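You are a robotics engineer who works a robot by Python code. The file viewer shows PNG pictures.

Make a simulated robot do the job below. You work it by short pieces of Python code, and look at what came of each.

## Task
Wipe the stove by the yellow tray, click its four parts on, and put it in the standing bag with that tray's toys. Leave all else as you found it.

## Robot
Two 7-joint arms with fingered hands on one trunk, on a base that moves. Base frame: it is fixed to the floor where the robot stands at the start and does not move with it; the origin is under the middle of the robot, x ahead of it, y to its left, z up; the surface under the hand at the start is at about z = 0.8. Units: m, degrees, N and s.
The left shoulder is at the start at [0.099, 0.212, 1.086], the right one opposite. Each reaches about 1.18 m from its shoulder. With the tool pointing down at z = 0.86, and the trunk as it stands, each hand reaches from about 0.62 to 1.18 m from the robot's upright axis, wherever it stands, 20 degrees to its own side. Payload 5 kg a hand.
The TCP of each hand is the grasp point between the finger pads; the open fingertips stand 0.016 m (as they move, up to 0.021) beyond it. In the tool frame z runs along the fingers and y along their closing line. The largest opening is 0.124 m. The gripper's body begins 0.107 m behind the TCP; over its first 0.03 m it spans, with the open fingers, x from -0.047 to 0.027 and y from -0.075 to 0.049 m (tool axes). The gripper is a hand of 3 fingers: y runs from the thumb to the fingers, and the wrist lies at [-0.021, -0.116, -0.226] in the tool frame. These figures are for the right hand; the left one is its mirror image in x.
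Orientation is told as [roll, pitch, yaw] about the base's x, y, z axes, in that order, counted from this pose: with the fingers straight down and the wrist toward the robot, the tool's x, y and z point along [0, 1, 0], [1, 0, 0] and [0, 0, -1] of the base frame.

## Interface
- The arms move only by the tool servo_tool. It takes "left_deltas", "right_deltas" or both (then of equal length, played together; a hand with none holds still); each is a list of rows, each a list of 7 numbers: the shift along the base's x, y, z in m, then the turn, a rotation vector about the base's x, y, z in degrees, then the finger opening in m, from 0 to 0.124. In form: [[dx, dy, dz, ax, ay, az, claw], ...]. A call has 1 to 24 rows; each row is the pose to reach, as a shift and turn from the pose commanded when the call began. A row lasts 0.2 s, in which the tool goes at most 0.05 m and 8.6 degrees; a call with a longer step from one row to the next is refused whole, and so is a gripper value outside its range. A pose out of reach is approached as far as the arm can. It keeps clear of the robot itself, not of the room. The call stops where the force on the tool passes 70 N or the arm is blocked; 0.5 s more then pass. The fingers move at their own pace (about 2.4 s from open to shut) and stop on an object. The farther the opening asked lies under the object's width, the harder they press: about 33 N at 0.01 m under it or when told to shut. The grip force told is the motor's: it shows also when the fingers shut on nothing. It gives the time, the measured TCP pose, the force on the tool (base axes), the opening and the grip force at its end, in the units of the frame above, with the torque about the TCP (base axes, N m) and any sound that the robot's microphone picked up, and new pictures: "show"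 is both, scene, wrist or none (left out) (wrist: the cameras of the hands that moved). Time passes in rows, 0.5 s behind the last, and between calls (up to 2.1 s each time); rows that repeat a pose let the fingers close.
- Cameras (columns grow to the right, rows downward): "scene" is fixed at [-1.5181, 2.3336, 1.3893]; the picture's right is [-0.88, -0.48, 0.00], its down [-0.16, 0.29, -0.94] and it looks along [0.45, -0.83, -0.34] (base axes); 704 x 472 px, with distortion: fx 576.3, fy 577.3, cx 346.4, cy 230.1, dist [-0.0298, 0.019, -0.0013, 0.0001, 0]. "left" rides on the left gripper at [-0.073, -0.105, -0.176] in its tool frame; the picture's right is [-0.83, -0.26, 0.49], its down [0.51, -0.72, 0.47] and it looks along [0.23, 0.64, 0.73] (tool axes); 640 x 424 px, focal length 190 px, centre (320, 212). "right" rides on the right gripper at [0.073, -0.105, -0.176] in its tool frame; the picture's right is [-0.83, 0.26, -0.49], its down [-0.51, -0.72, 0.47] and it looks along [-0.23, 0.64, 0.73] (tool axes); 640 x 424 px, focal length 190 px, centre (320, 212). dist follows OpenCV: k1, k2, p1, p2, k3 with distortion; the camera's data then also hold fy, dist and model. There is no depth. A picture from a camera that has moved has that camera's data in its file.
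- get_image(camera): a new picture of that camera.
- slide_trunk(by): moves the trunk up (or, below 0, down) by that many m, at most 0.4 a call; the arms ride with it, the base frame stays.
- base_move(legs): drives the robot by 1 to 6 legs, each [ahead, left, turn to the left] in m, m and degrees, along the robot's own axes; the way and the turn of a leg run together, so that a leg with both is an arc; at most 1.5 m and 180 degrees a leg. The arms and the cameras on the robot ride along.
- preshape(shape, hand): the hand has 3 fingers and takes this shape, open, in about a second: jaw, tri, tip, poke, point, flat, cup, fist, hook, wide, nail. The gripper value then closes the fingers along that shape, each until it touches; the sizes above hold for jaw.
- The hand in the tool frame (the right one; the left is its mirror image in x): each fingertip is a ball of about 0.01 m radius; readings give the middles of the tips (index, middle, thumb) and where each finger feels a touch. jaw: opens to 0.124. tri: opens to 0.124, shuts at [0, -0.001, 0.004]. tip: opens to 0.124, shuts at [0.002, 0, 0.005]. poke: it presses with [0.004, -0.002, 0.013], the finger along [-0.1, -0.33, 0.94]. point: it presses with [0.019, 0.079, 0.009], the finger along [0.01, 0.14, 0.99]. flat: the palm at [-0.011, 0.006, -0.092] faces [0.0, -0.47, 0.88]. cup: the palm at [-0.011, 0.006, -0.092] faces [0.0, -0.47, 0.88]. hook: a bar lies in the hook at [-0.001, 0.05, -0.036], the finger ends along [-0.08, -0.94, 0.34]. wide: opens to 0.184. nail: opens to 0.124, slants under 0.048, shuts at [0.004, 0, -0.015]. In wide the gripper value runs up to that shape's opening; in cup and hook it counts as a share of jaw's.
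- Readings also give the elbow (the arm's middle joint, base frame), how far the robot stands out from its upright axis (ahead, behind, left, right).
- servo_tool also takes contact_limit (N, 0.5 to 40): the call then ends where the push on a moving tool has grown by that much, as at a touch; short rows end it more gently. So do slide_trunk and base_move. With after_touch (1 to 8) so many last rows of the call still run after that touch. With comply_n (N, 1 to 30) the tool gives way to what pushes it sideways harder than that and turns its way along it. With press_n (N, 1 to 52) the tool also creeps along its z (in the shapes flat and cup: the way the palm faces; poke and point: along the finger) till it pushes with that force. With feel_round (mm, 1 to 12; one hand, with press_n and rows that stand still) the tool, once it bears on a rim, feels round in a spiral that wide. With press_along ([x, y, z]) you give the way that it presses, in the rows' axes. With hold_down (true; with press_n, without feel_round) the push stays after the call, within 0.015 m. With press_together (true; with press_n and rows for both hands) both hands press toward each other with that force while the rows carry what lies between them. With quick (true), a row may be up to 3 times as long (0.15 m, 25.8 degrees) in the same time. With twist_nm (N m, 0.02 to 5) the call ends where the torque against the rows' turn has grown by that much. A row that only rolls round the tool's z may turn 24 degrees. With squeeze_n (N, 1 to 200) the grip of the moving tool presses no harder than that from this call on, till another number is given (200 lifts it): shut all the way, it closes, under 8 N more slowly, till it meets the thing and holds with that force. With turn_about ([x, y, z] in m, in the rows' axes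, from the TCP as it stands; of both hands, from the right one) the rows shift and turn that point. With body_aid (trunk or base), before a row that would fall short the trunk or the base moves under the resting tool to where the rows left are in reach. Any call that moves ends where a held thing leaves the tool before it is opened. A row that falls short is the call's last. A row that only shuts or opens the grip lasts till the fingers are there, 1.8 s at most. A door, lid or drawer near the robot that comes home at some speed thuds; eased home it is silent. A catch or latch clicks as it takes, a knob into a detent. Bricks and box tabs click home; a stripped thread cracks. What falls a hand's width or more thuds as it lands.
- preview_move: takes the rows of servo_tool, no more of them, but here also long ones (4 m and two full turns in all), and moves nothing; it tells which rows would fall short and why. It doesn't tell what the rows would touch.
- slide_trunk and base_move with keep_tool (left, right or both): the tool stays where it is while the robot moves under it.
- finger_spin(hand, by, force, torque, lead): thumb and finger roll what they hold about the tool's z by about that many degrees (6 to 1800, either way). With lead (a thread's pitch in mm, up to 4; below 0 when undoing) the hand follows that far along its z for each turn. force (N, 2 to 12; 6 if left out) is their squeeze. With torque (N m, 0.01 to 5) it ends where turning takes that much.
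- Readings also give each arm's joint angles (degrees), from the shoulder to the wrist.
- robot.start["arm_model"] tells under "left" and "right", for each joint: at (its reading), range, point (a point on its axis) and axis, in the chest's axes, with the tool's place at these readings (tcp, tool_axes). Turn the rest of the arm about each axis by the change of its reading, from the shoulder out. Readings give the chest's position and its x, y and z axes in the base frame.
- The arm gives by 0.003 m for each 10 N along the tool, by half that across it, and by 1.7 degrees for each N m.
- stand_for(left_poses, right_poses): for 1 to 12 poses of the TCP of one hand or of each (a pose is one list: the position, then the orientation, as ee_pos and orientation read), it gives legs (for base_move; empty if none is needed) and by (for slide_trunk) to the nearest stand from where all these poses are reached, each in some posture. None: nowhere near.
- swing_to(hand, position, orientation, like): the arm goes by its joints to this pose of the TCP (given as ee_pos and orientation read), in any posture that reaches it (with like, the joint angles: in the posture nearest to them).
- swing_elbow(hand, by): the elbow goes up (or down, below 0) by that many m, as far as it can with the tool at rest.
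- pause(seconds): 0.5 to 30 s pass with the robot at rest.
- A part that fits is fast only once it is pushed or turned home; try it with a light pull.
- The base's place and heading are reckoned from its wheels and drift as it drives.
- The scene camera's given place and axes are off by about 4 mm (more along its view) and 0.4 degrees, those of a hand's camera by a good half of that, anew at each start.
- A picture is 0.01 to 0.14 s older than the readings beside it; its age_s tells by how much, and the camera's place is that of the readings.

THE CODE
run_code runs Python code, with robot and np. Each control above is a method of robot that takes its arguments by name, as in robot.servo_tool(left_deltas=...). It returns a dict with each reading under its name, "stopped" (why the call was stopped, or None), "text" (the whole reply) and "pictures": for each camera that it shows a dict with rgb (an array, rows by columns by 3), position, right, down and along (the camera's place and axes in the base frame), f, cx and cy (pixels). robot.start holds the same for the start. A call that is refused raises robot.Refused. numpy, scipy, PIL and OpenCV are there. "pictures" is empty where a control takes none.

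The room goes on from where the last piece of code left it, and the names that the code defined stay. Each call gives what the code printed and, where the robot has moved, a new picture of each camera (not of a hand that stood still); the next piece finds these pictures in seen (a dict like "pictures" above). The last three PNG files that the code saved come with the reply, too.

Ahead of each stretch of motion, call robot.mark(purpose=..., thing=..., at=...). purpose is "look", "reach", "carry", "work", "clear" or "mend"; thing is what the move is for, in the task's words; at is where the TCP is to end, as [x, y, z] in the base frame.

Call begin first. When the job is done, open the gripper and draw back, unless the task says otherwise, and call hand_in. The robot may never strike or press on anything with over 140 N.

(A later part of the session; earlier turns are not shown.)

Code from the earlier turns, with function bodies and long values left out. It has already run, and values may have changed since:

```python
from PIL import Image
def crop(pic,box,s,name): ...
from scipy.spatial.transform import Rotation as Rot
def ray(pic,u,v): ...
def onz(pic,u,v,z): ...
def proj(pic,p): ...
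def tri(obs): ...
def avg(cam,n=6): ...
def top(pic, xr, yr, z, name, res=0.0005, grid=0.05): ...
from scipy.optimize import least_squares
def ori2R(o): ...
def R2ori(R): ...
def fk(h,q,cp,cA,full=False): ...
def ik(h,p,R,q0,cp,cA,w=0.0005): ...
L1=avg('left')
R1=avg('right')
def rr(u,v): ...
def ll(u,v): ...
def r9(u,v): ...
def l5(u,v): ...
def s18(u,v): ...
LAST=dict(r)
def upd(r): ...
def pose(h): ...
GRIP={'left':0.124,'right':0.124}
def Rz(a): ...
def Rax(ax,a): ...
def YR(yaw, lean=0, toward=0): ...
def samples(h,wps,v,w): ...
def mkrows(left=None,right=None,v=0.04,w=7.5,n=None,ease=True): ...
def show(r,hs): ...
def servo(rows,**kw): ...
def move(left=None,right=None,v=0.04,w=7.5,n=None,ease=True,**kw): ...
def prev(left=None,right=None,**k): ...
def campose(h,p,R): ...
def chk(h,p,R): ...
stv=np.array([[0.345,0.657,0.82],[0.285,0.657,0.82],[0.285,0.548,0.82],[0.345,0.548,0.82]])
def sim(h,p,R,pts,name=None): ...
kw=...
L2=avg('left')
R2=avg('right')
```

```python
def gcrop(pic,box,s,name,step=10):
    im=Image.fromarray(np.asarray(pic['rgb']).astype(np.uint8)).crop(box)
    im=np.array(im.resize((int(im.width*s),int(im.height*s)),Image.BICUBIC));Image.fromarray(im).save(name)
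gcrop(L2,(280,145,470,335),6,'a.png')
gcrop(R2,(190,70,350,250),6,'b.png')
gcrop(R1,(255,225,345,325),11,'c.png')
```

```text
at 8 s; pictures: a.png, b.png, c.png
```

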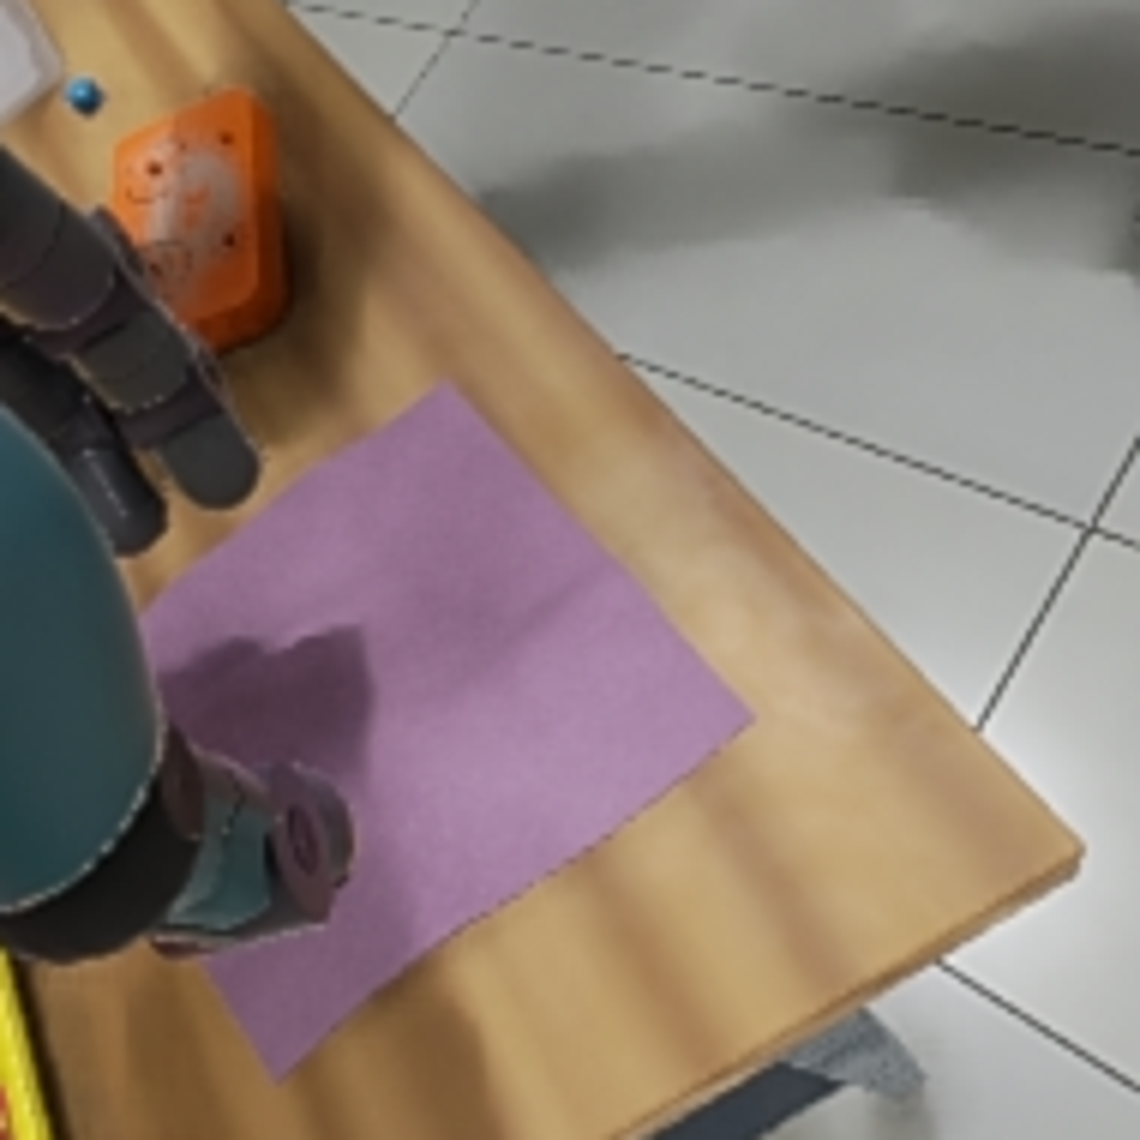

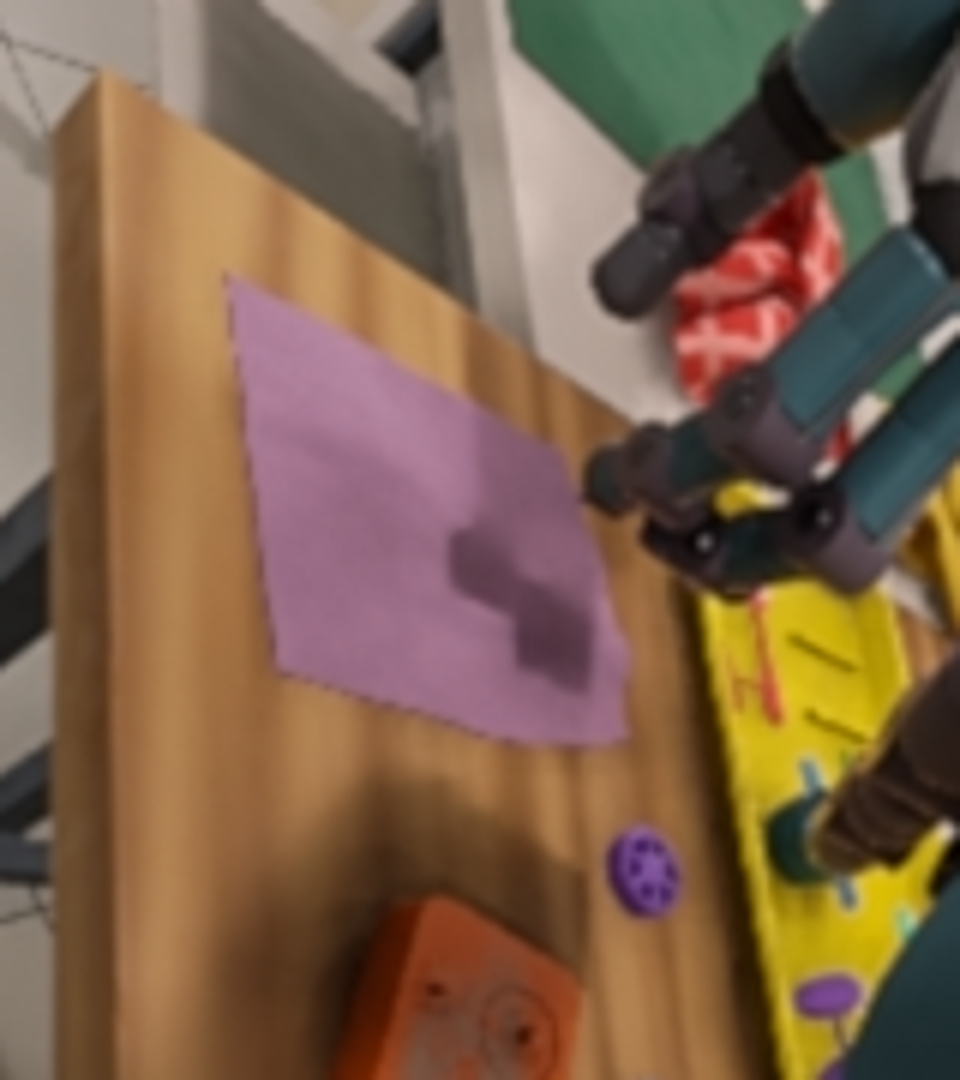

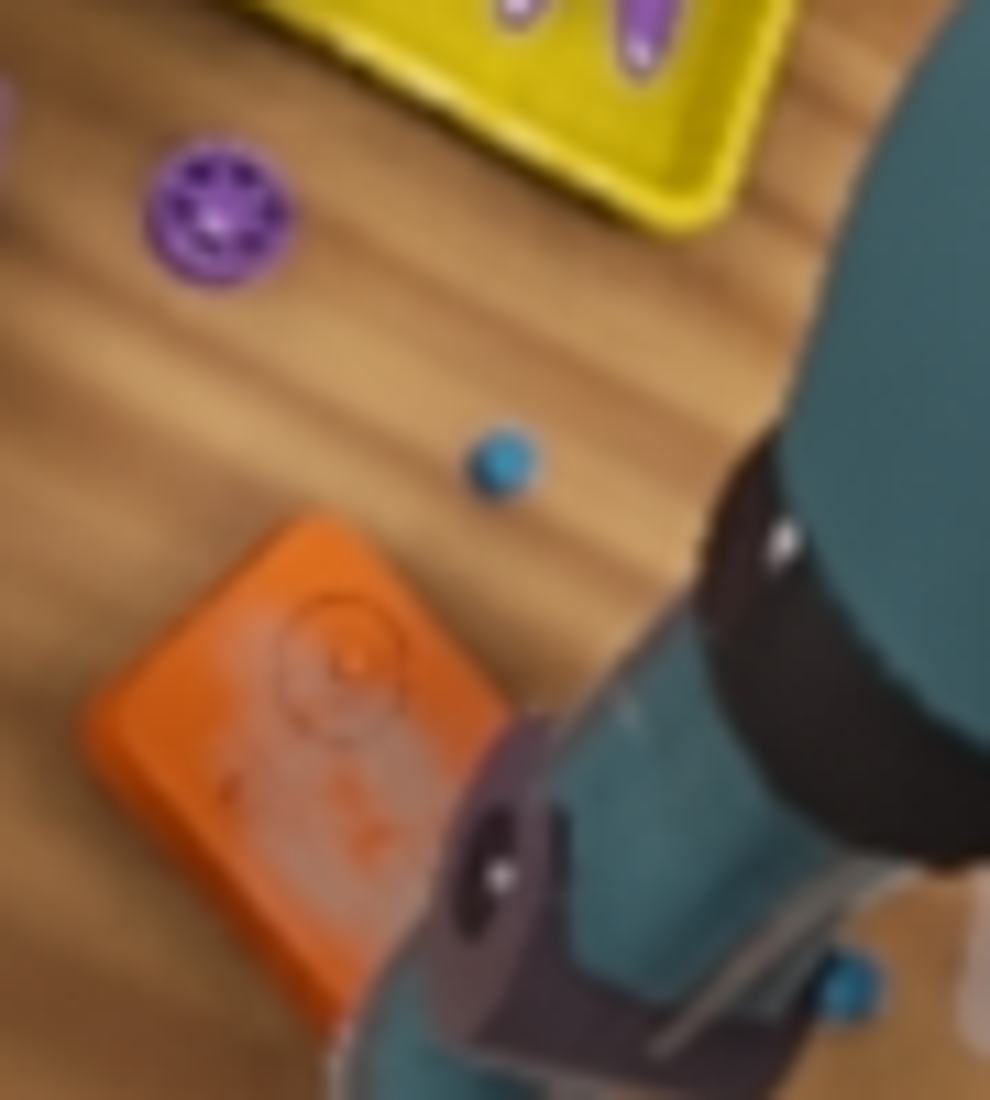

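```python
VIEWS={'L1':(L1,'left'),'R1':(R1,'right'),'L2':(L2,'left'),'R2':(R2,'right')}
def px(x0,y0,s,u,v): return (x0+u/s-.5,y0+v/s-.5)
OBS=[]
def add(view,x0,y0,s,**pts):
    for k,(u,v) in pts.items(): OBS.append((view,k,*px(x0,y0,s,u,v)))
add('R1',140,130,4.5,c_nl=(78,627),c_nr=(392,740),c_fl=(286,362),c_fr=(524,463),spoon=(453,233),pea1=(633,236),pea2=(654,274),ribA=(503,218),ribB=(565,254),egg1=(737,404))
add('L1',390,10,5,c_nl=(627,760),c_nr=(958,566),c_fl=(360,620),c_fr=(597,452),spoon=(248,493),pea1=(300,362),pea2=(367,343),ribA=(238,461),ribB=(308,416),burnerA=(725,381),knobA=(979,270),ringL=(1108,311),egg1=(610,264),kpegL=(1168,346))
add('R1',255,225,11,burnerA=(218,215),knobA=(501,464),knobB=(843,988),ringL=(342,668),kpegL=(234,786))
add('L2',280,145,6,c_nl=(757,716),c_nr=(447,376),c_fl=(279,1087),tcorner=(1086,848),knobB=(85,95),kpegL=(230,238),kpegR=(226,136),bpegR=(155,168))
add('L2',180,250,6,spoon=(473,596),pea1=(255,418),pea2=(295,306),ribA=(376,595),ribB=(360,437))
add('R2',190,70,6,c_nl=(224,269),c_nr=(277,669),c_fl=(559,447),c_fr=(628,739),tcorner=(103,70),egg1=(829,995))
add('R2',220,195,8,burnerA=(620,161),knobA=(615,476),knobB=(459,1131),ringL=(453,384),kpegL=(343,318),kpegR=(277,574),bpegR=(405,622))
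def corr(pic,x):
    c=dict(pic);A=np.array([pic['right'],pic['down'],pic['along']]).T
    U,_,Vt=np.linalg.svd(A);A=U@Vt
    A2=A@Rot.from_rotvec(x[3:6]).as_matrix()
    c['right'],c['down'],c['along']=A2.T;c['position']=np.array(pic['position'])+A@x[:3];return c
MOUNT={'left':np.zeros(6),'right':np.zeros(6)}
def BA(verbose=True):
    names=sorted({o[1] for o in OBS if sum(p[1]==o[1] for p in OBS)>1});vs=list(VIEWS)
    X0=[tri([(VIEWS[o[0]][0],o[2],o[3]) for o in OBS if o[1]==n])[0] for n in names]
    nv=len(vs);sg=np.r_[[.0025]*3,[np.radians(.3)]*3];sv=np.r_[[.0004]*3,[np.radians(.08)]*3]
    def cams(x): return {v:corr(VIEWS[v][0],x[(0 if VIEWS[v][1]=='left' else 6):][:6]*sg+x[12+6*i:18+6*i]*sv) for i,v in enumerate(vs)}
    def f(x):
        C=cams(x);X=x[12+6*nv:].reshape(-1,3)*.01
        res=[(proj(C[o[0]],X[names.index(o[1])])-o[2:])/0.3 for o in OBS if o[1] in names]
        return np.r_[np.concatenate(res),x[:12+6*nv]]
    s=least_squares(f,np.r_[np.zeros(12+6*nv),np.ravel(X0)*100],loss='soft_l1',f_scale=2)
    MOUNT['left']=s.x[:6]*sg;MOUNT['right']=s.x[6:12]*sg
    X=dict(zip(names,s.x[12+6*nv:].reshape(-1,3)*.01));C=cams(s.x)
    if verbose:
        for h in MOUNT: print(h,(MOUNT[h][:3]*1000).round(1),np.degrees(MOUNT[h][3:]).round(2))
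        for n in names: print(n,X[n].round(4),[(o[0],(proj(C[o[0]],X[n])-o[2:]).round(1).tolist()) for o in OBS if o[1]==n])
    return X,C
X,C=BA()
```

```text
left [2.8 1.9 1.5] [-0.01  0.33  0.35]
right [ 0.8  1.4 -0.8] [-0.25  0.3   0.18]
bpegR [0.3223 0.5805 0.8161] [('L2', [0.2, 0.0]), ('R2', [0.1, 0.0])]
burnerA [0.3701 0.7073 0.805 ] [('L1', [-0.1, -0.0]), ('R1', [0.0, 0.1]), ('R2', [-0.0, -0.0])]
c_fl [0.3032 0.8548 0.801 ] [('R1', [-0.0, 0.1]), ('L1', [-0.7, -0.0]), ('L2', [0.1, -0.3]), ('R2', [0.3, 0.0])]
c_fr [0.3557 0.7533 0.8036] [('R1', [-0.1, 0.2]), ('L1', [-0.1, -0.0]), ('R2', [0.2, 0.1])]
c_nl [0.1882 0.7981 0.8013] [('R1', [-0.1, -0.2]), ('L1', [0.1, 0.1]), ('L2', [0.2, -0.1]), ('R2', [0.2, 0.3])]
c_nr [0.2389 0.6932 0.8015] [('R1', [-0.2, -0.4]), ('L1', [0.1, -0.3]), ('L2', [0.0, 0.1]), ('R2', [-0.3, 0.1])]
egg1 [0.4775 0.7096 0.8063] [('R1', [-0.0, 0.1]), ('L1', [-0.0, 0.1]), ('R2', [0.1, -0.0])]
knobA [0.3812 0.6301 0.8051] [('L1', [0.0, 0.0]), ('R1', [0.0, -0.1]), ('R2', [-0.1, -0.0])]
knobB [0.3619 0.5081 0.8056] [('R1', [0.3, -0.2]), ('L2', [0.1, -0.1]), ('R2', [-0.1, -0.1])]
kpegL [0.2951 0.6272 0.8168] [('L1', [0.2, 0.2]), ('R1', [-0.1, -0.0]), ('L2', [-0.1, 0.1]), ('R2', [0.1, -0.0])]
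kpegR [0.2944 0.5807 0.8163] [('L2', [-0.0, -0.0]), ('R2', [-0.0, -0.0])]
pea1 [0.5052 0.8307 0.8045] [('R1', [-0.1, 0.0]), ('L1', [0.1, 0.3]), ('L2', [-0.2, -0.0])]
pea2 [0.4956 0.8023 0.806 ] [('R1', [-0.1, 0.3]), ('L1', [0.1, 0.1]), ('L2', [-0.3, 0.1])]
ribA [0.4414 0.8745 0.807 ] [('R1', [0.1, -0.2]), ('L1', [-0.1, -0.2]), ('L2', [0.3, 0.0])]
ribB [0.4569 0.8393 0.8064] [('R1', [0.0, -0.1]), ('L1', [-0.4, -0.3]), ('L2', [0.2, -0.1])]
ringL [0.3241 0.6267 0.8147] [('L1', [-0.0, 0.1]), ('R1', [0.1, 0.1]), ('R2', [0.1, -0.0])]
spoon [0.4081 0.8759 0.8092] [('R1', [-0.0, 0.3]), ('L1', [0.3, 0.0]), ('L2', [-0.2, 0.2])]
tcorner [0.1434 0.8305 0.798 ] [('L2', [-0.3, 0.1]), ('R2', [-0.3, -0.3])]
at 8 s; pictures: none, as the robot has not moved
```

```python
ZT=0.80
def cam(h,n=5): return corr(avg(h,n),MOUNT[h])
top(C['R2'],(0.26,0.36),(0.53,0.68),0.815,'a.png',res=0.000125,grid=0.01)
top(C['R1'],(0.17,0.40),(0.66,0.88),0.802,'b.png',res=0.00025,grid=0.02)
```

```text
at 8 s; pictures: a.png, b.png
```

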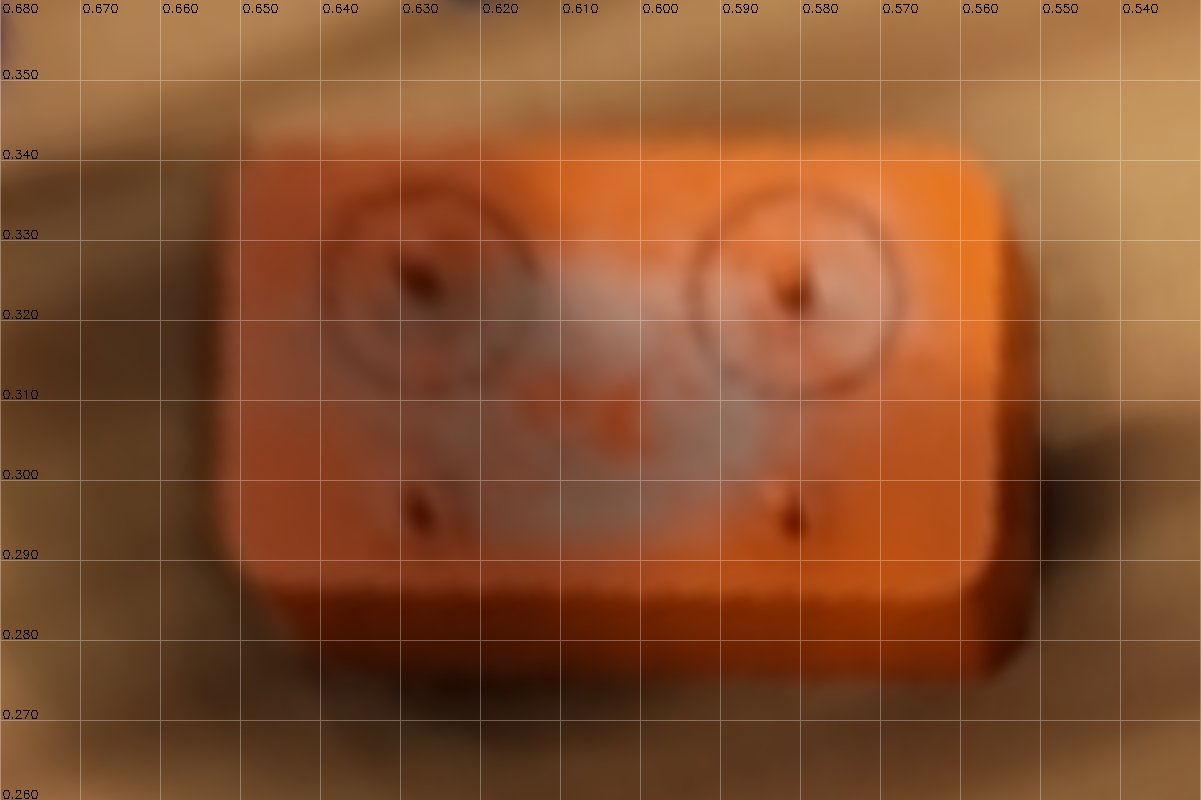

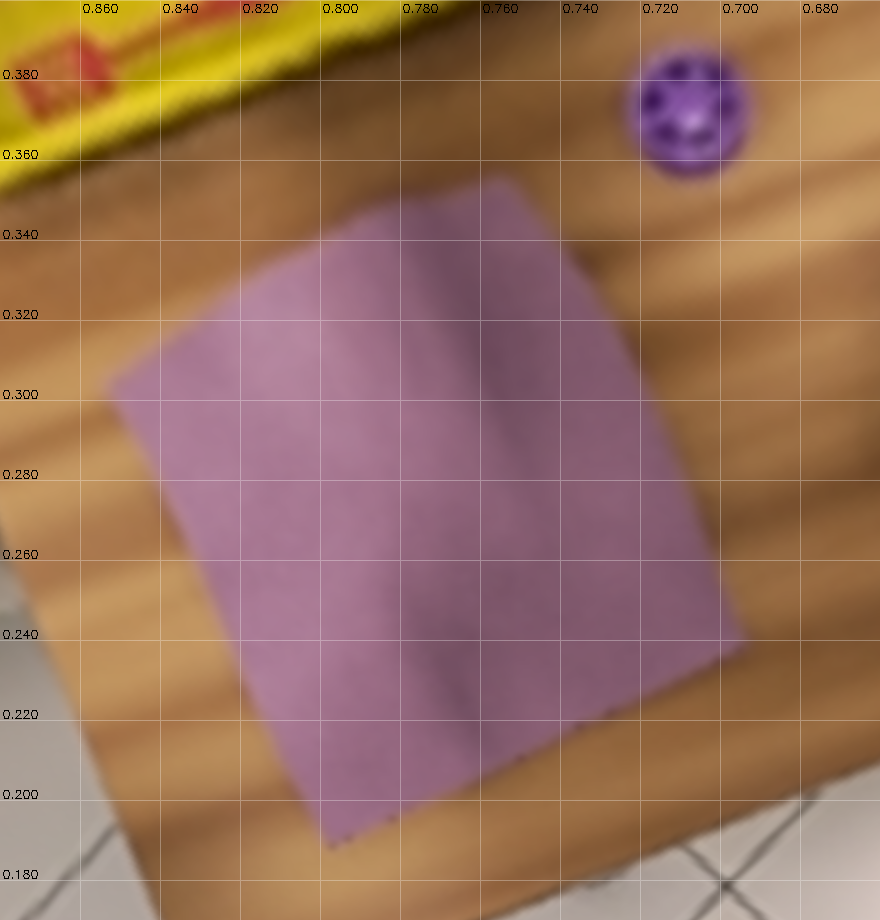

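```python
print(LAST['left_fingertips'])
RH=Rax([1,0,0],1.0)@YR(89.5,55,180)
robot.mark(purpose='reach',thing='cloth (left hand) and stove (right hand)',at=[0.272,0.775,0.832])
kw=dict(left=[([0.270,0.775,0.832],YR(-72),0.042)],right=[([0.285,0.602,0.865],YR(87,45,180),0.124),([0.275,0.605,0.838],RH,0.124)],v=0.025,w=6)
prev(**kw)
r=move(**kw)
print(r['left_fingertips'],r['right_fingertips'])
```

```text
[[-0.0085, 0.0376, 0.0055], [0.0152, 0.0386, 0.0047], [-0.0003, -0.0389, 0.0024]]
every row is in reach
left fingertips at the last pose, as now bent (base frame): [[0.274, 0.736, 0.827], [0.296, 0.742, 0.828], [0.258, 0.811, 0.829]]
right fingertips at the last pose, as now bent (base frame): [[0.278, 0.671, 0.837], [0.236, 0.599, 0.882], [0.277, 0.532, 0.836]]
t 10.4 stopped: None
  left [0.2694, 0.7733, 0.8316] [0.2, 0.1, -71.9] F [-0.2, -0.3, -0.2] T [-0.01, 0.02, 0.0] open 0.0424 grip 0.0 elbow [-0.1615, 0.9644, 1.1954] q [-31.7, 131.7, 54.0, 93.0, 142.3, -55.0, -75.1]
  right [0.2756, 0.6038, 0.8399] [-55.2, -1.3, 89.9] F [0.9, -0.7, -1.1] T [-0.01, 0.0, -0.01] open 0.1187 grip 0.0 elbow [0.3006, 0.0884, 0.9731] q [110.8, 32.2, -89.9, 130.8, 11.9, -80.4, 16.3]
  > left joints allow a turn about the tool's z of: [100.0, -50.0]
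  > right joints allow a turn about the tool's z of: [170.0, -240.0]
[[-0.0076, 0.031, 0.0051], [0.0155, 0.0296, 0.0053], [-0.0006, -0.0316, 0.0031]] [[0.0014, 0.0667, 0.0043], [-0.0125, -0.0033, -0.0575], [-0.0007, -0.0721, 0.0018]]
at 10 s; pictures: scene, right, left
```

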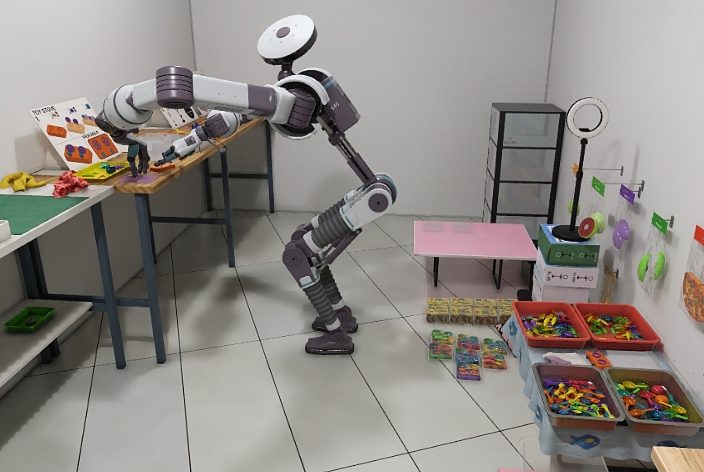

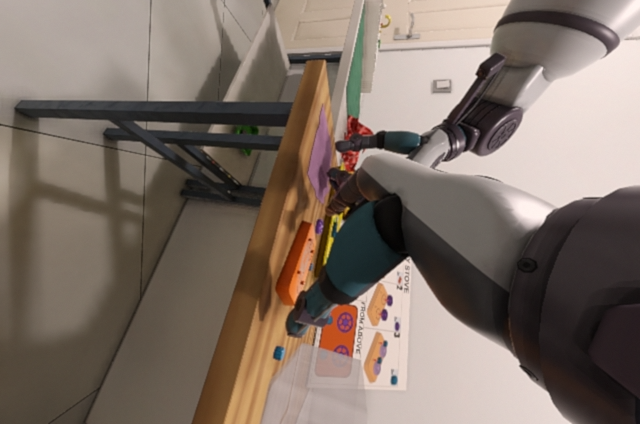

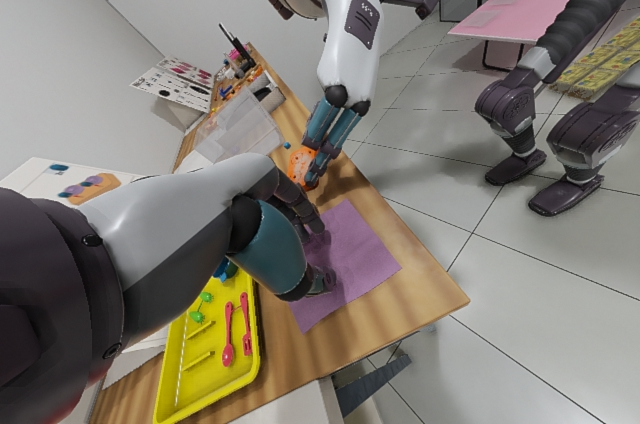

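```python
R3=cam('right');L3=cam('left')
robot.mark(purpose='reach',thing='cloth',at=[0.27,0.774,0.816])
r=servo({'left_deltas':[[0,0,-0.005*i,0,0,0,0.042] for i in range(1,5)]},contact_limit=3)
gcrop(R3,(255,190,345,375),6,'a.png')
```

```text
t 11.9 stopped: stopped in row 4 (left hand): the force on the tool changed by as much as was asked; the commanded pose now lies on the row's line, as far along as the tool got
  left [0.2686, 0.7757, 0.8156] [0.1, 0.0, -71.9] F [-0.5, -0.3, 0.6] T [-0.04, -0.01, 0.0] open 0.0429 grip 0.1 elbow [-0.1617, 0.9625, 1.187] q [-33.0, 131.7, 53.9, 92.9, 142.0, -54.1, -75.7]
  > left joints allow a turn about the tool's z of: [100.0, -50.0]
  > stopped in row 4 (left hand): the force on the tool changed by as much as was asked; the commanded pose now lies on the row's line, as far along as the tool got
at 12 s; pictures: scene, left, a.png
```

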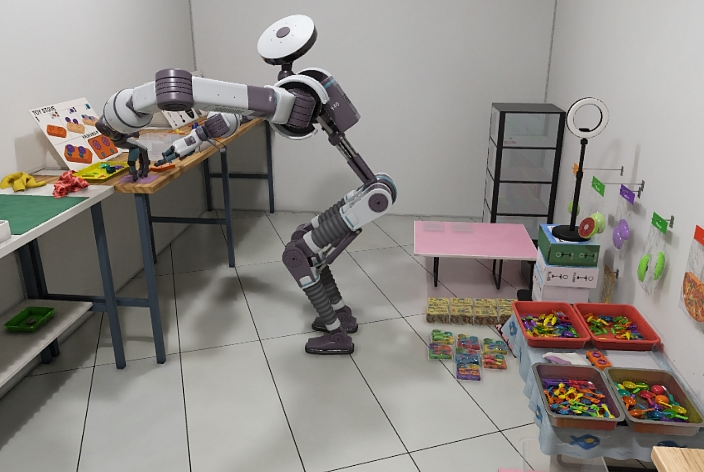

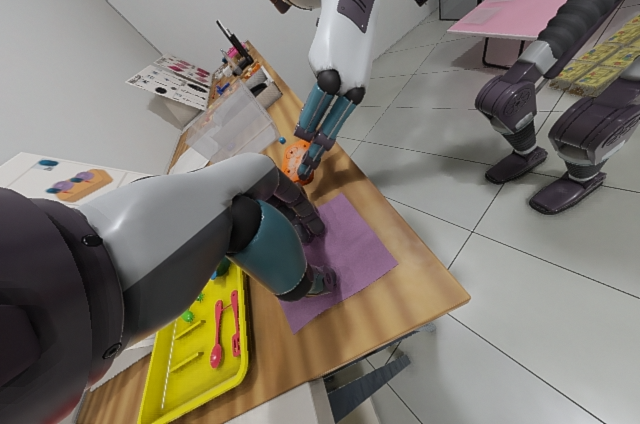

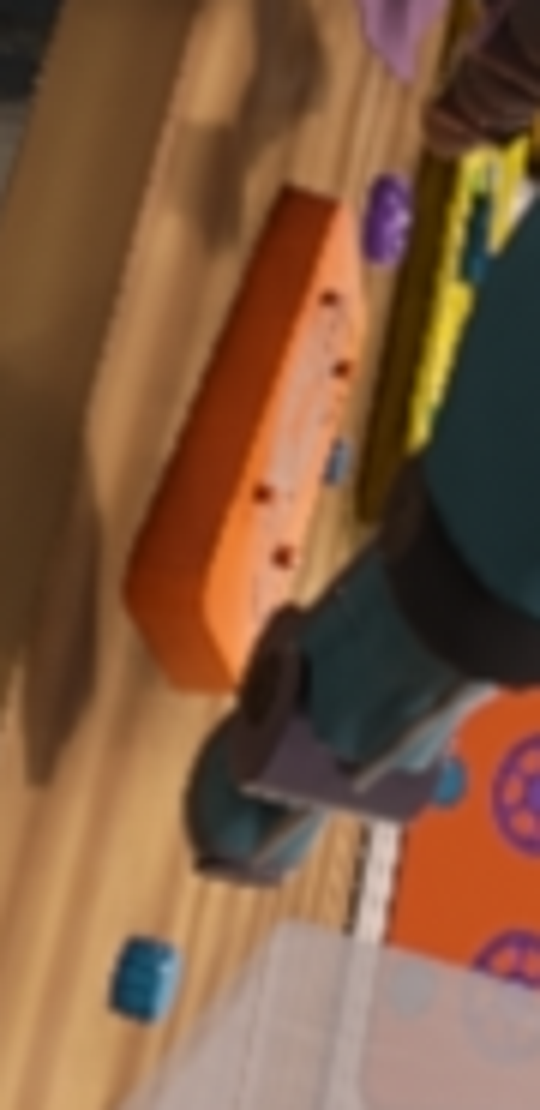

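```python
robot.mark(purpose='work',thing='cloth',at=[0.269,0.775,0.815])
r=servo({'left_deltas':[[0,0,0,0,0,0,0.042]]*2+[[0,0,0,0,0,0,0.0]]*2},press_n=4)
print(r['left_fingertips'])
gcrop(cam('left'),(260,160,420,340),6,'a.png')
```

```text
t 13.2 stopped: None
  left [0.2684, 0.7757, 0.8156] [0.3, -0.3, -71.8] F [0.3, -0.5, 4.9] T [-0.06, -0.02, -0.01] open 0.0256 grip 0.0 elbow [-0.1599, 0.9675, 1.1864] q [-33.1, 131.6, 54.0, 92.9, 142.0, -54.0, -75.9]
  > left_mean force: [0.15, -0.27, 3.75]
  > right_mean force: [0.2, 0.11, -0.22]
  > left joints allow a turn about the tool's z of: [100.0, -50.0]
[[-0.0082, 0.0201, 0.0048], [0.0148, 0.0213, 0.0048], [-0.0001, -0.0261, 0.0024]]
at 14 s; pictures: scene, left, a.png
```

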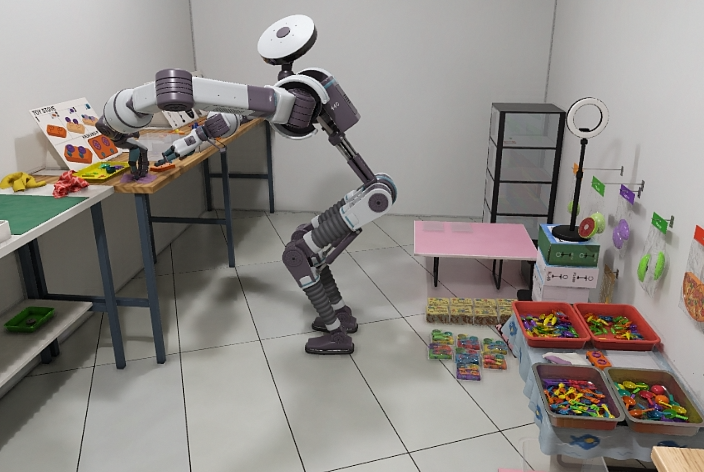

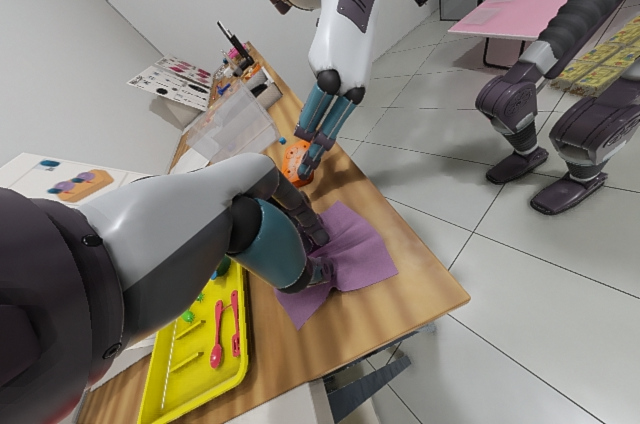

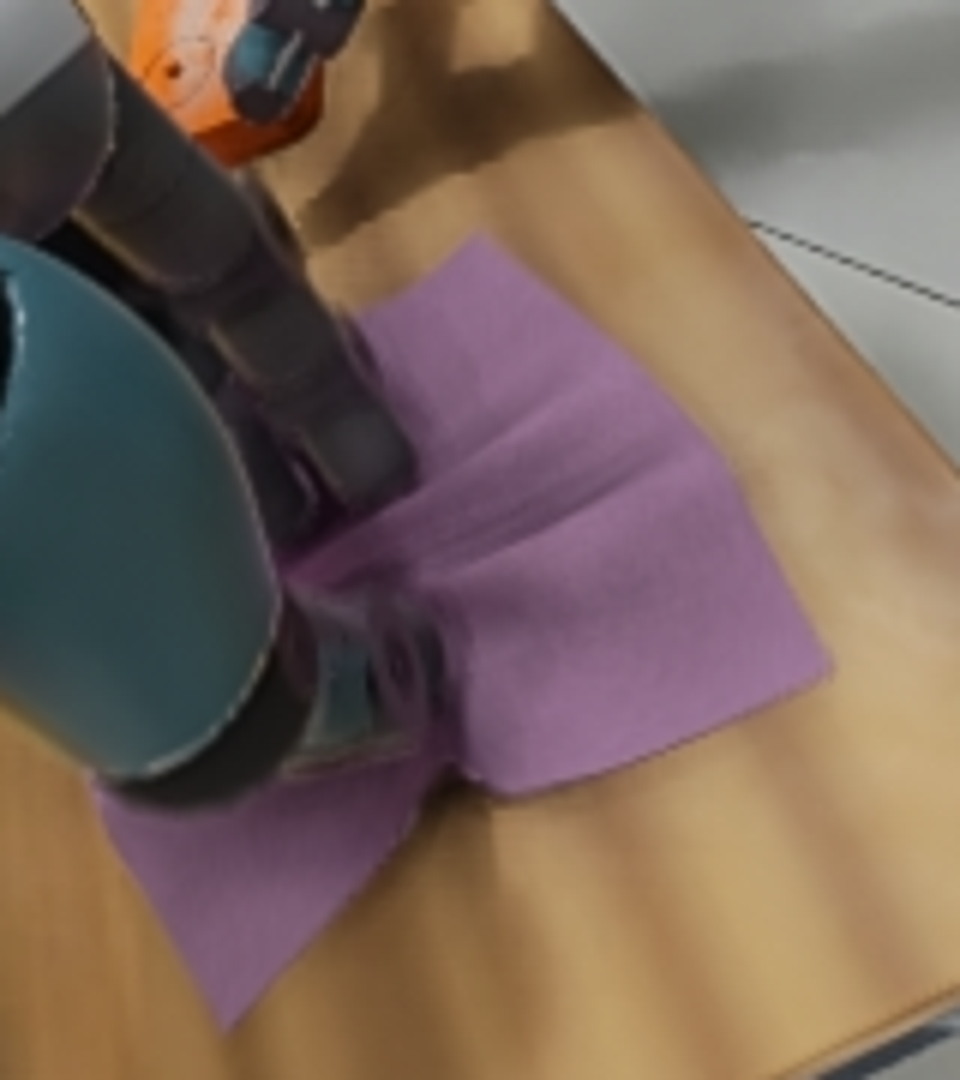

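```python
robot.mark(purpose='reach',thing='stove',at=[0.302,0.605,0.814])
r=move(right=[([0.295,0.605,0.823],RH),([0.302,0.605,0.8138],RH)],v=0.01,contact_limit=4)
print(r['left_opening'],r['left_grasp_force'],r['left_contact_force'])
if not r['stopped']:
    r=servo({'right_deltas':[[0,0,0,0,0,0,0.085]]*2},squeeze_n=12)
    print(r['right_fingertips'])
```

```text
t 15.5 stopped: None
  right [0.3008, 0.606, 0.8129] [-55.3, -1.4, 89.7] F [0.4, -0.2, 0.1] T [-0.05, -0.01, 0.0] open 0.1187 grip 0.1 elbow [0.2956, 0.078, 0.9627] q [108.8, 33.5, -90.5, 127.4, 9.7, -75.9, 15.7]
  > right_touch: [-, -, [0.0075, -0.0733, 0.0076]]
  > right joints allow a turn about the tool's z of: [180.0, -240.0]
0.0 32.7 [-0.1, 0.2, 3.1]
t 17.8 stopped: None
  right [0.3013, 0.6056, 0.8131] [-55.3, -1.2, 89.9] F [-0.8, 0.6, 2.1] T [-0.03, 0.03, -0.01] open 0.0966 grip 11.7 elbow [0.2946, 0.0763, 0.9585] q [108.8, 33.6, -90.5, 127.4, 9.7, -75.8, 15.6]
  > left_mean force: [0.4, 0.14, 3.71]
  > right_mean force: [0.1, 0.01, 0.78]
  > right_touch: [[0.0001, 0.0469, 0.0049], -, [-0.0005, -0.052, 0.0036]]
  > right joints allow a turn about the tool's z of: [180.0, -240.0]
[[-0.0002, 0.0536, 0.0058], [-0.0132, -0.0032, -0.071], [-0.0012, -0.0609, 0.0039]]
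at 18 s; pictures: scene, right, left
```

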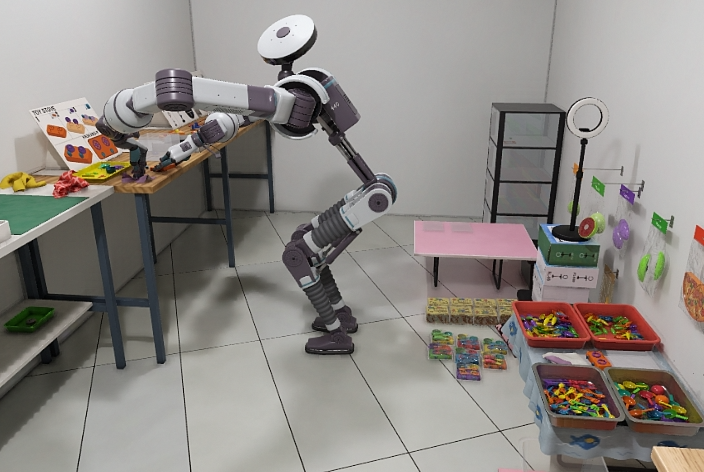

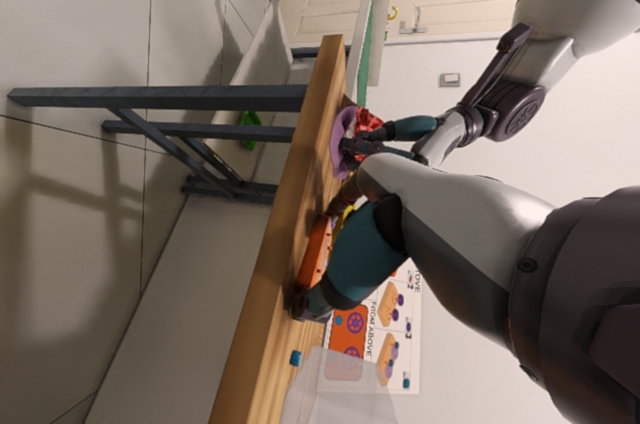

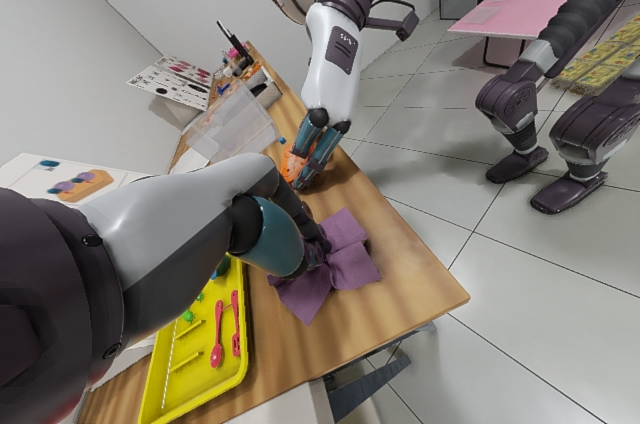

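```python
GRIP['left']=0.0
robot.mark(purpose='carry',thing='cloth',at=[0.316,0.61,0.885])
kw=dict(left=[([0.27,0.775,0.86],YR(-72)),([0.28,0.755,0.895],YR(-76)),([0.318,0.625,0.895],YR(-90))],v=0.028)
prev(**kw)
r=move(**kw)
gcrop(cam('left'),(240,130,420,340),5,'a.png')
gcrop(avg('scene'),(110,110,210,200),10,'b.png')
```

```text
every row is in reach
left fingertips at the last pose, as now bent (base frame): [[0.311, 0.623, 0.891], [0.336, 0.627, 0.891], [0.321, 0.629, 0.892]]
t 20.8 stopped: None
  left [0.3198, 0.6234, 0.8953] [0.0, 0.0, -90.2] F [0.1, -0.1, -0.8] T [-0.01, 0.0, -0.02] open 0.0 grip 32.8 elbow [-0.0618, 0.9178, 1.1693] q [-40.6, 143.7, 74.5, 89.9, 135.8, -67.3, -71.0]
  > right_touch: [[0.0003, 0.048, 0.0049], -, [0.0004, -0.0542, 0.0033]]
  > left joints allow a turn about the tool's z of: [10.0, -60.0]
at 22 s; pictures: scene, left, a.png, b.png
```

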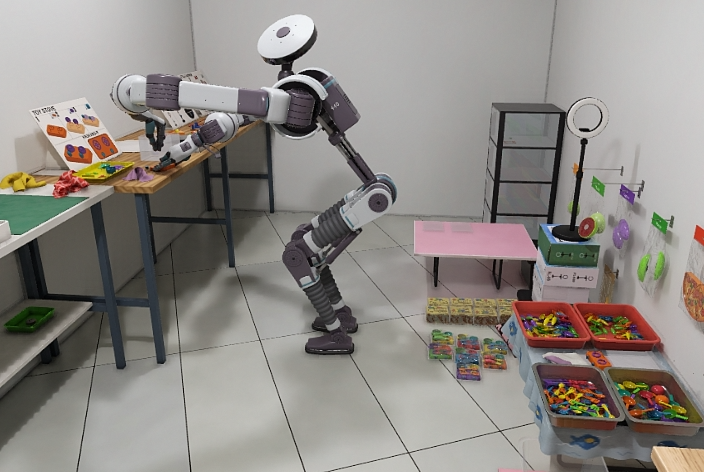

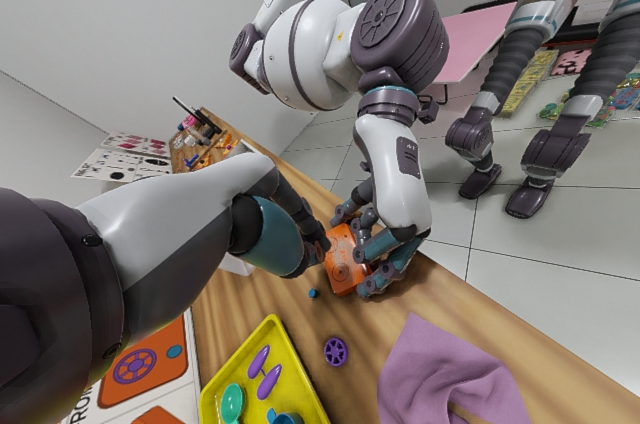

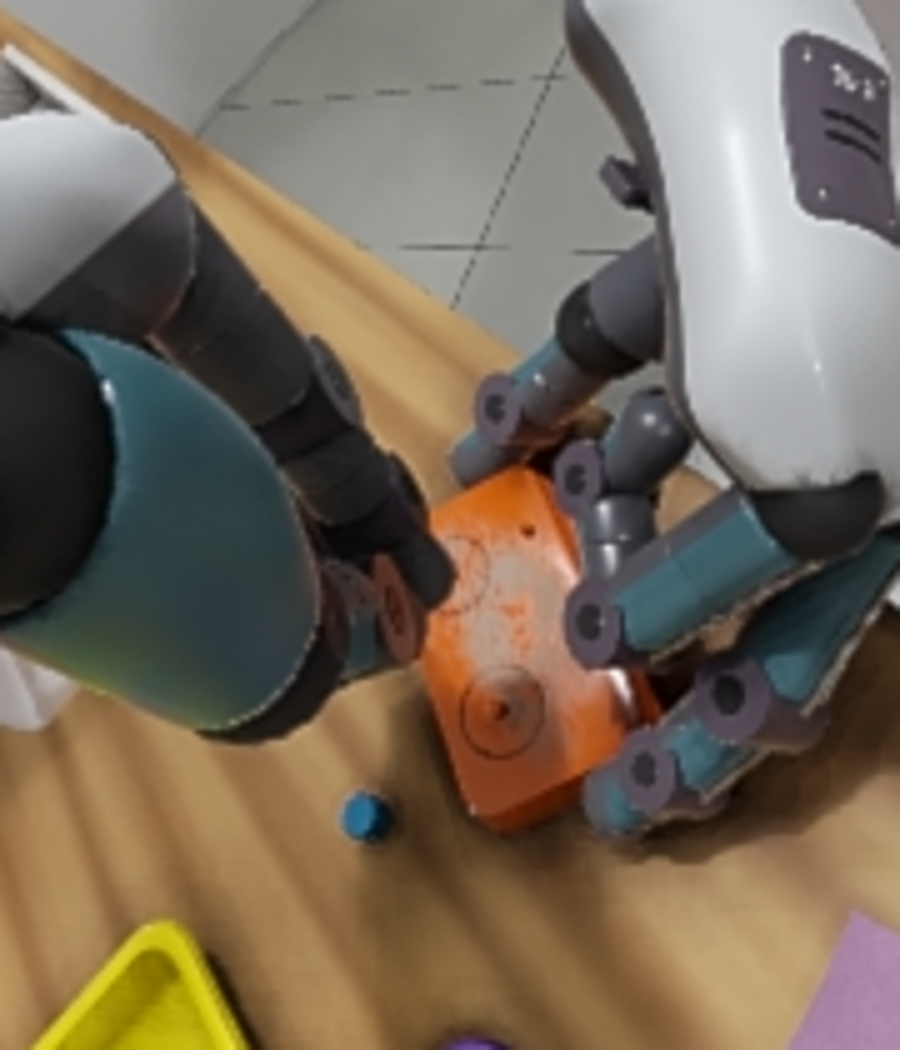

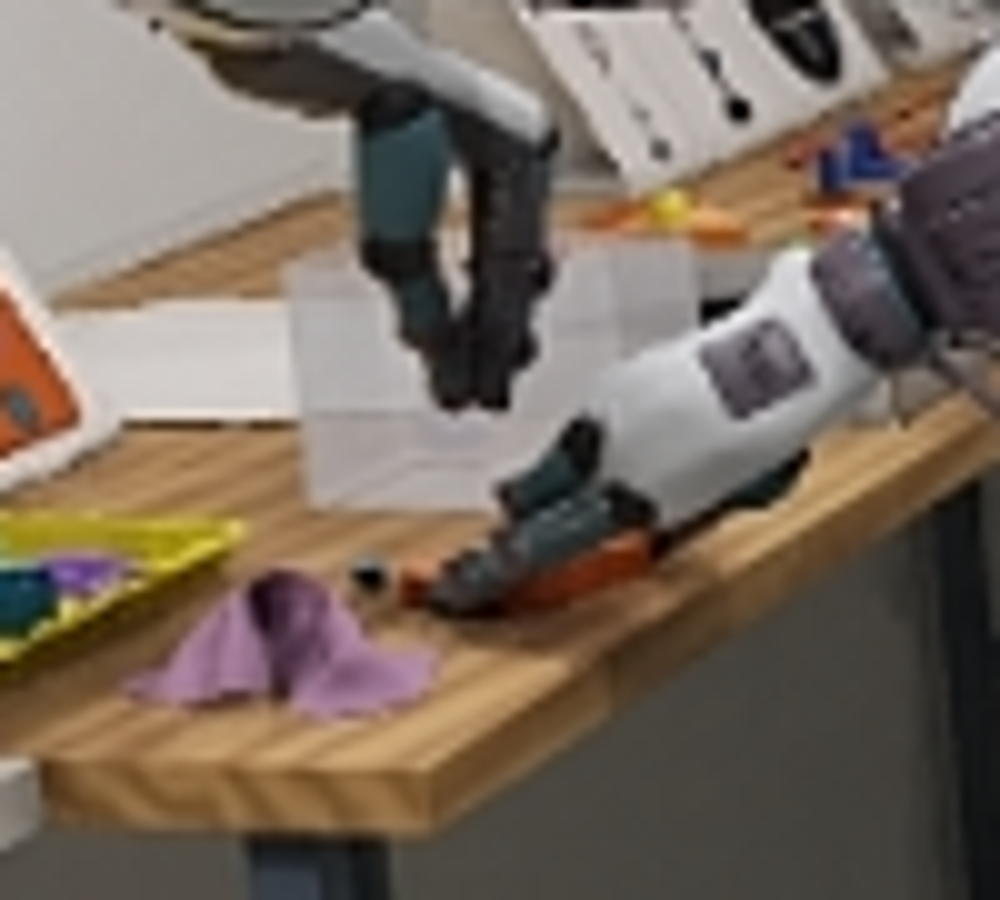

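```python
print(LAST['left_fingertips'])
L4=cam('left');R4=cam('right');S4=avg('scene')
gcrop(L4,(360,295,560,424),6,'a.png')
gcrop(R4,(310,85,400,195),9,'b.png')
top(L4,(0.17,0.40),(0.66,0.88),0.802,'c.png',res=0.00025,grid=0.02)
```

```text
[[-0.0079, 0.0042, 0.0036], [0.0158, 0.0035, 0.0037], [0.0017, -0.0022, 0.0019]]
at 25 s; pictures: a.png, b.png, c.png
```

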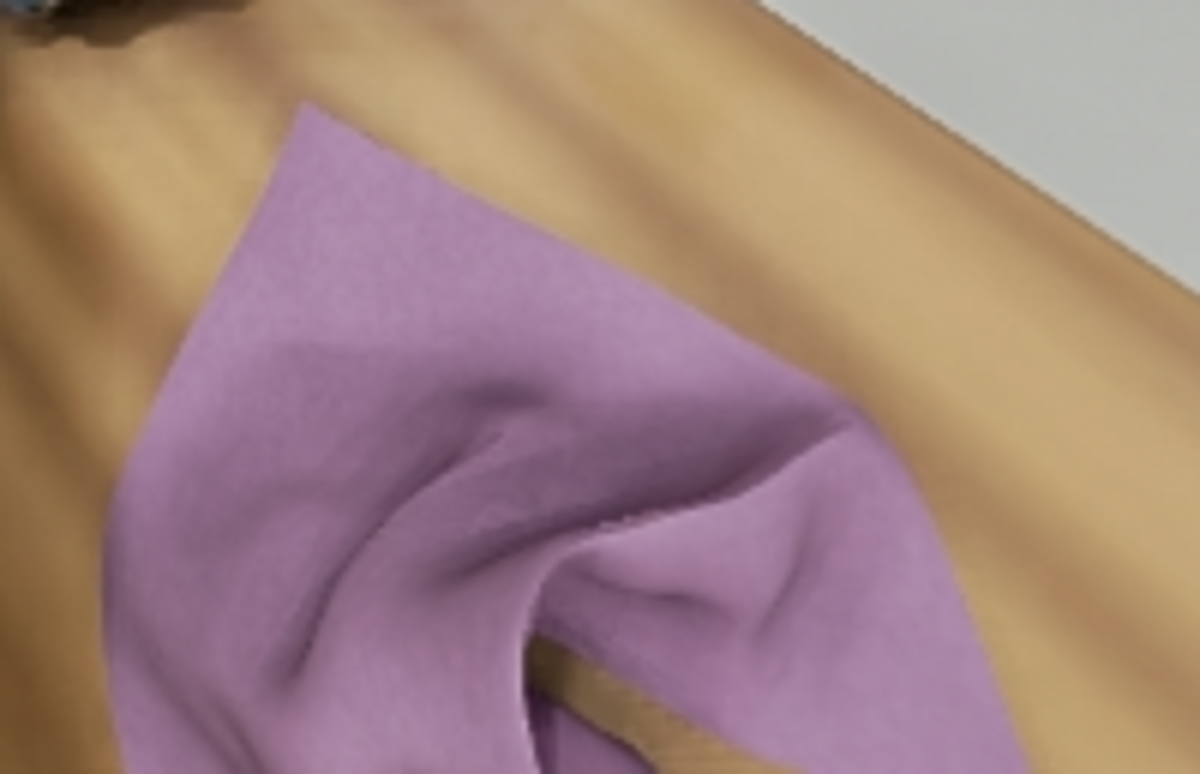

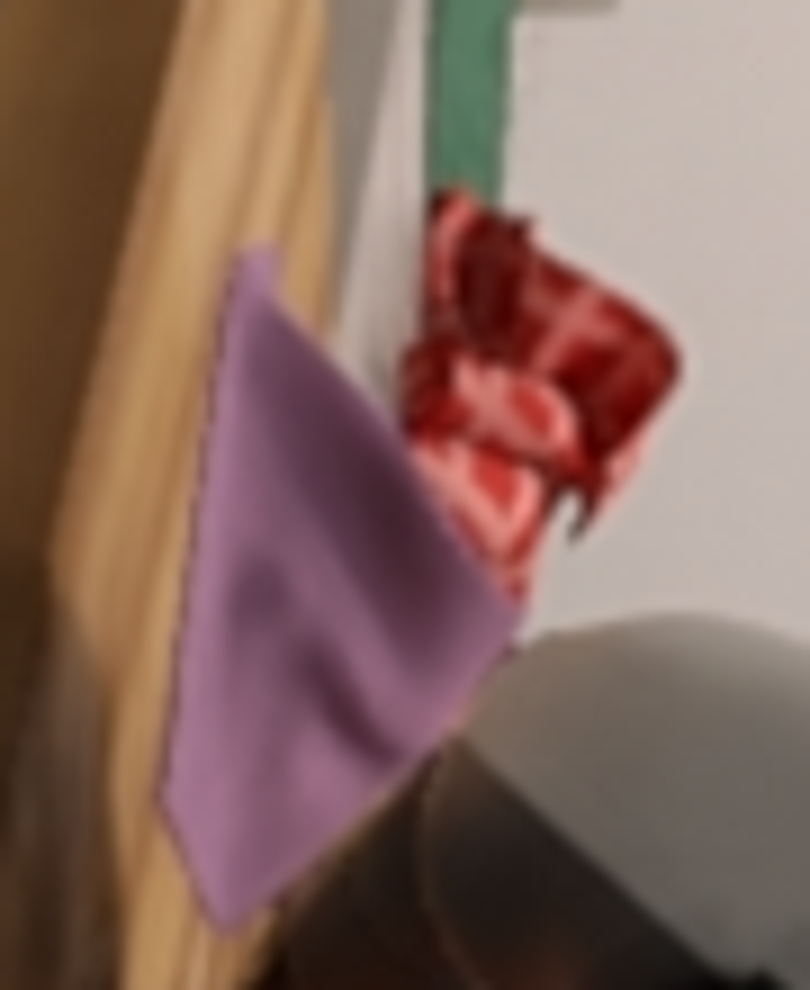

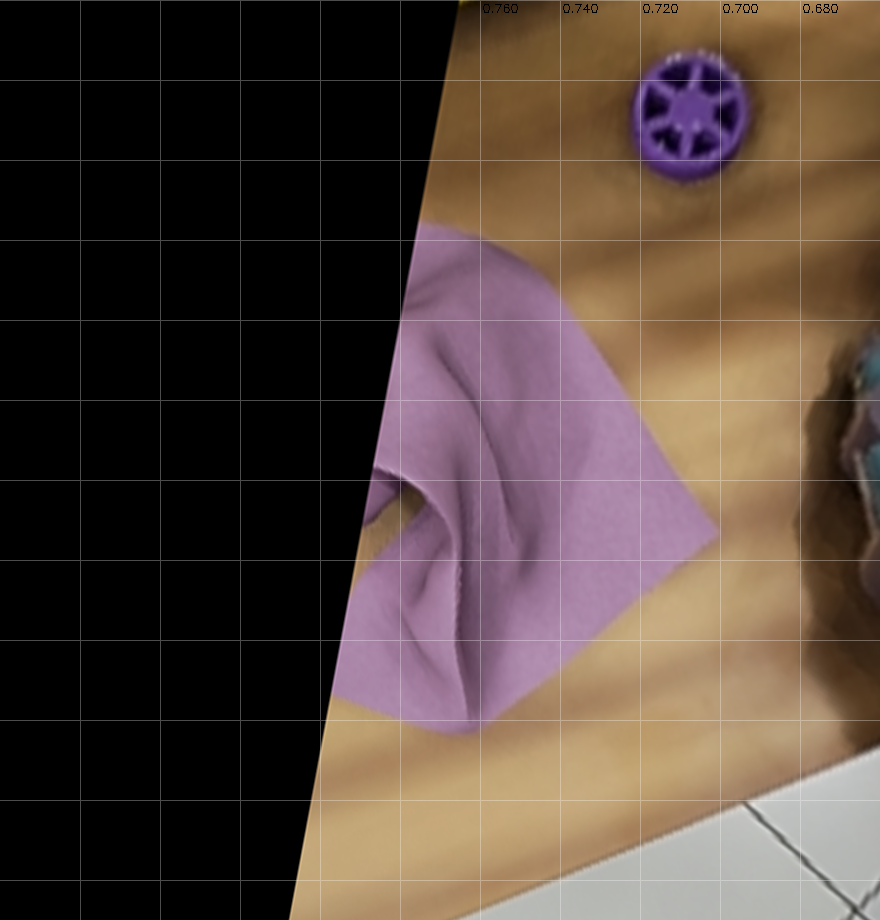

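```python
print(tri([(L4,*px(360,295,6,522,650)),(R4,*px(310,85,9,520,615))]))
robot.mark(purpose='mend',thing='cloth',at=[0.275,0.765,0.875])
r=upd(robot.preshape(shape='tip',hand='left'));GRIP['left']=0.124
kw=dict(left=[([0.295,0.71,0.905],YR(-55),0.09),([0.272,0.768,0.88],YR(-10),0.06)],v=0.03)
prev(**kw)
r=move(**kw)
L5=cam('left')
gcrop(L5,(260,180,460,380),5,'a.png')
top(L5,(0.17,0.40),(0.66,0.88),0.805,'c.png',res=0.00025,grid=0.02)
```

```text
(array([0.2722133 , 0.76622749, 0.84981568]), [array([-1. , -0.4]), array([ 0.1, -0.4])])
every row is in reach
left fingertips at the last pose, as now bent (base frame): [[0.338, 0.755, 0.875], [0.269, 0.782, 0.935], [0.204, 0.78, 0.876]]
t 29.2 stopped: None
  left [0.2711, 0.7673, 0.8793] [-0.3, -0.3, -9.9] F [-0.3, -0.4, 0.4] T [0.0, 0.01, -0.03] open 0.0534 grip 0.0 elbow [-0.2226, 0.9626, 1.2647] q [-15.6, 128.4, 42.7, 113.6, 87.6, -32.8, 29.0]
  > right_touch: [[-0.0001, 0.0466, 0.0058], -, [0.0008, -0.056, 0.004]]
  > left joints allow a turn about the tool's z of: [150.0, -130.0]
at 29 s; pictures: scene, right, left, a.png, c.png
```

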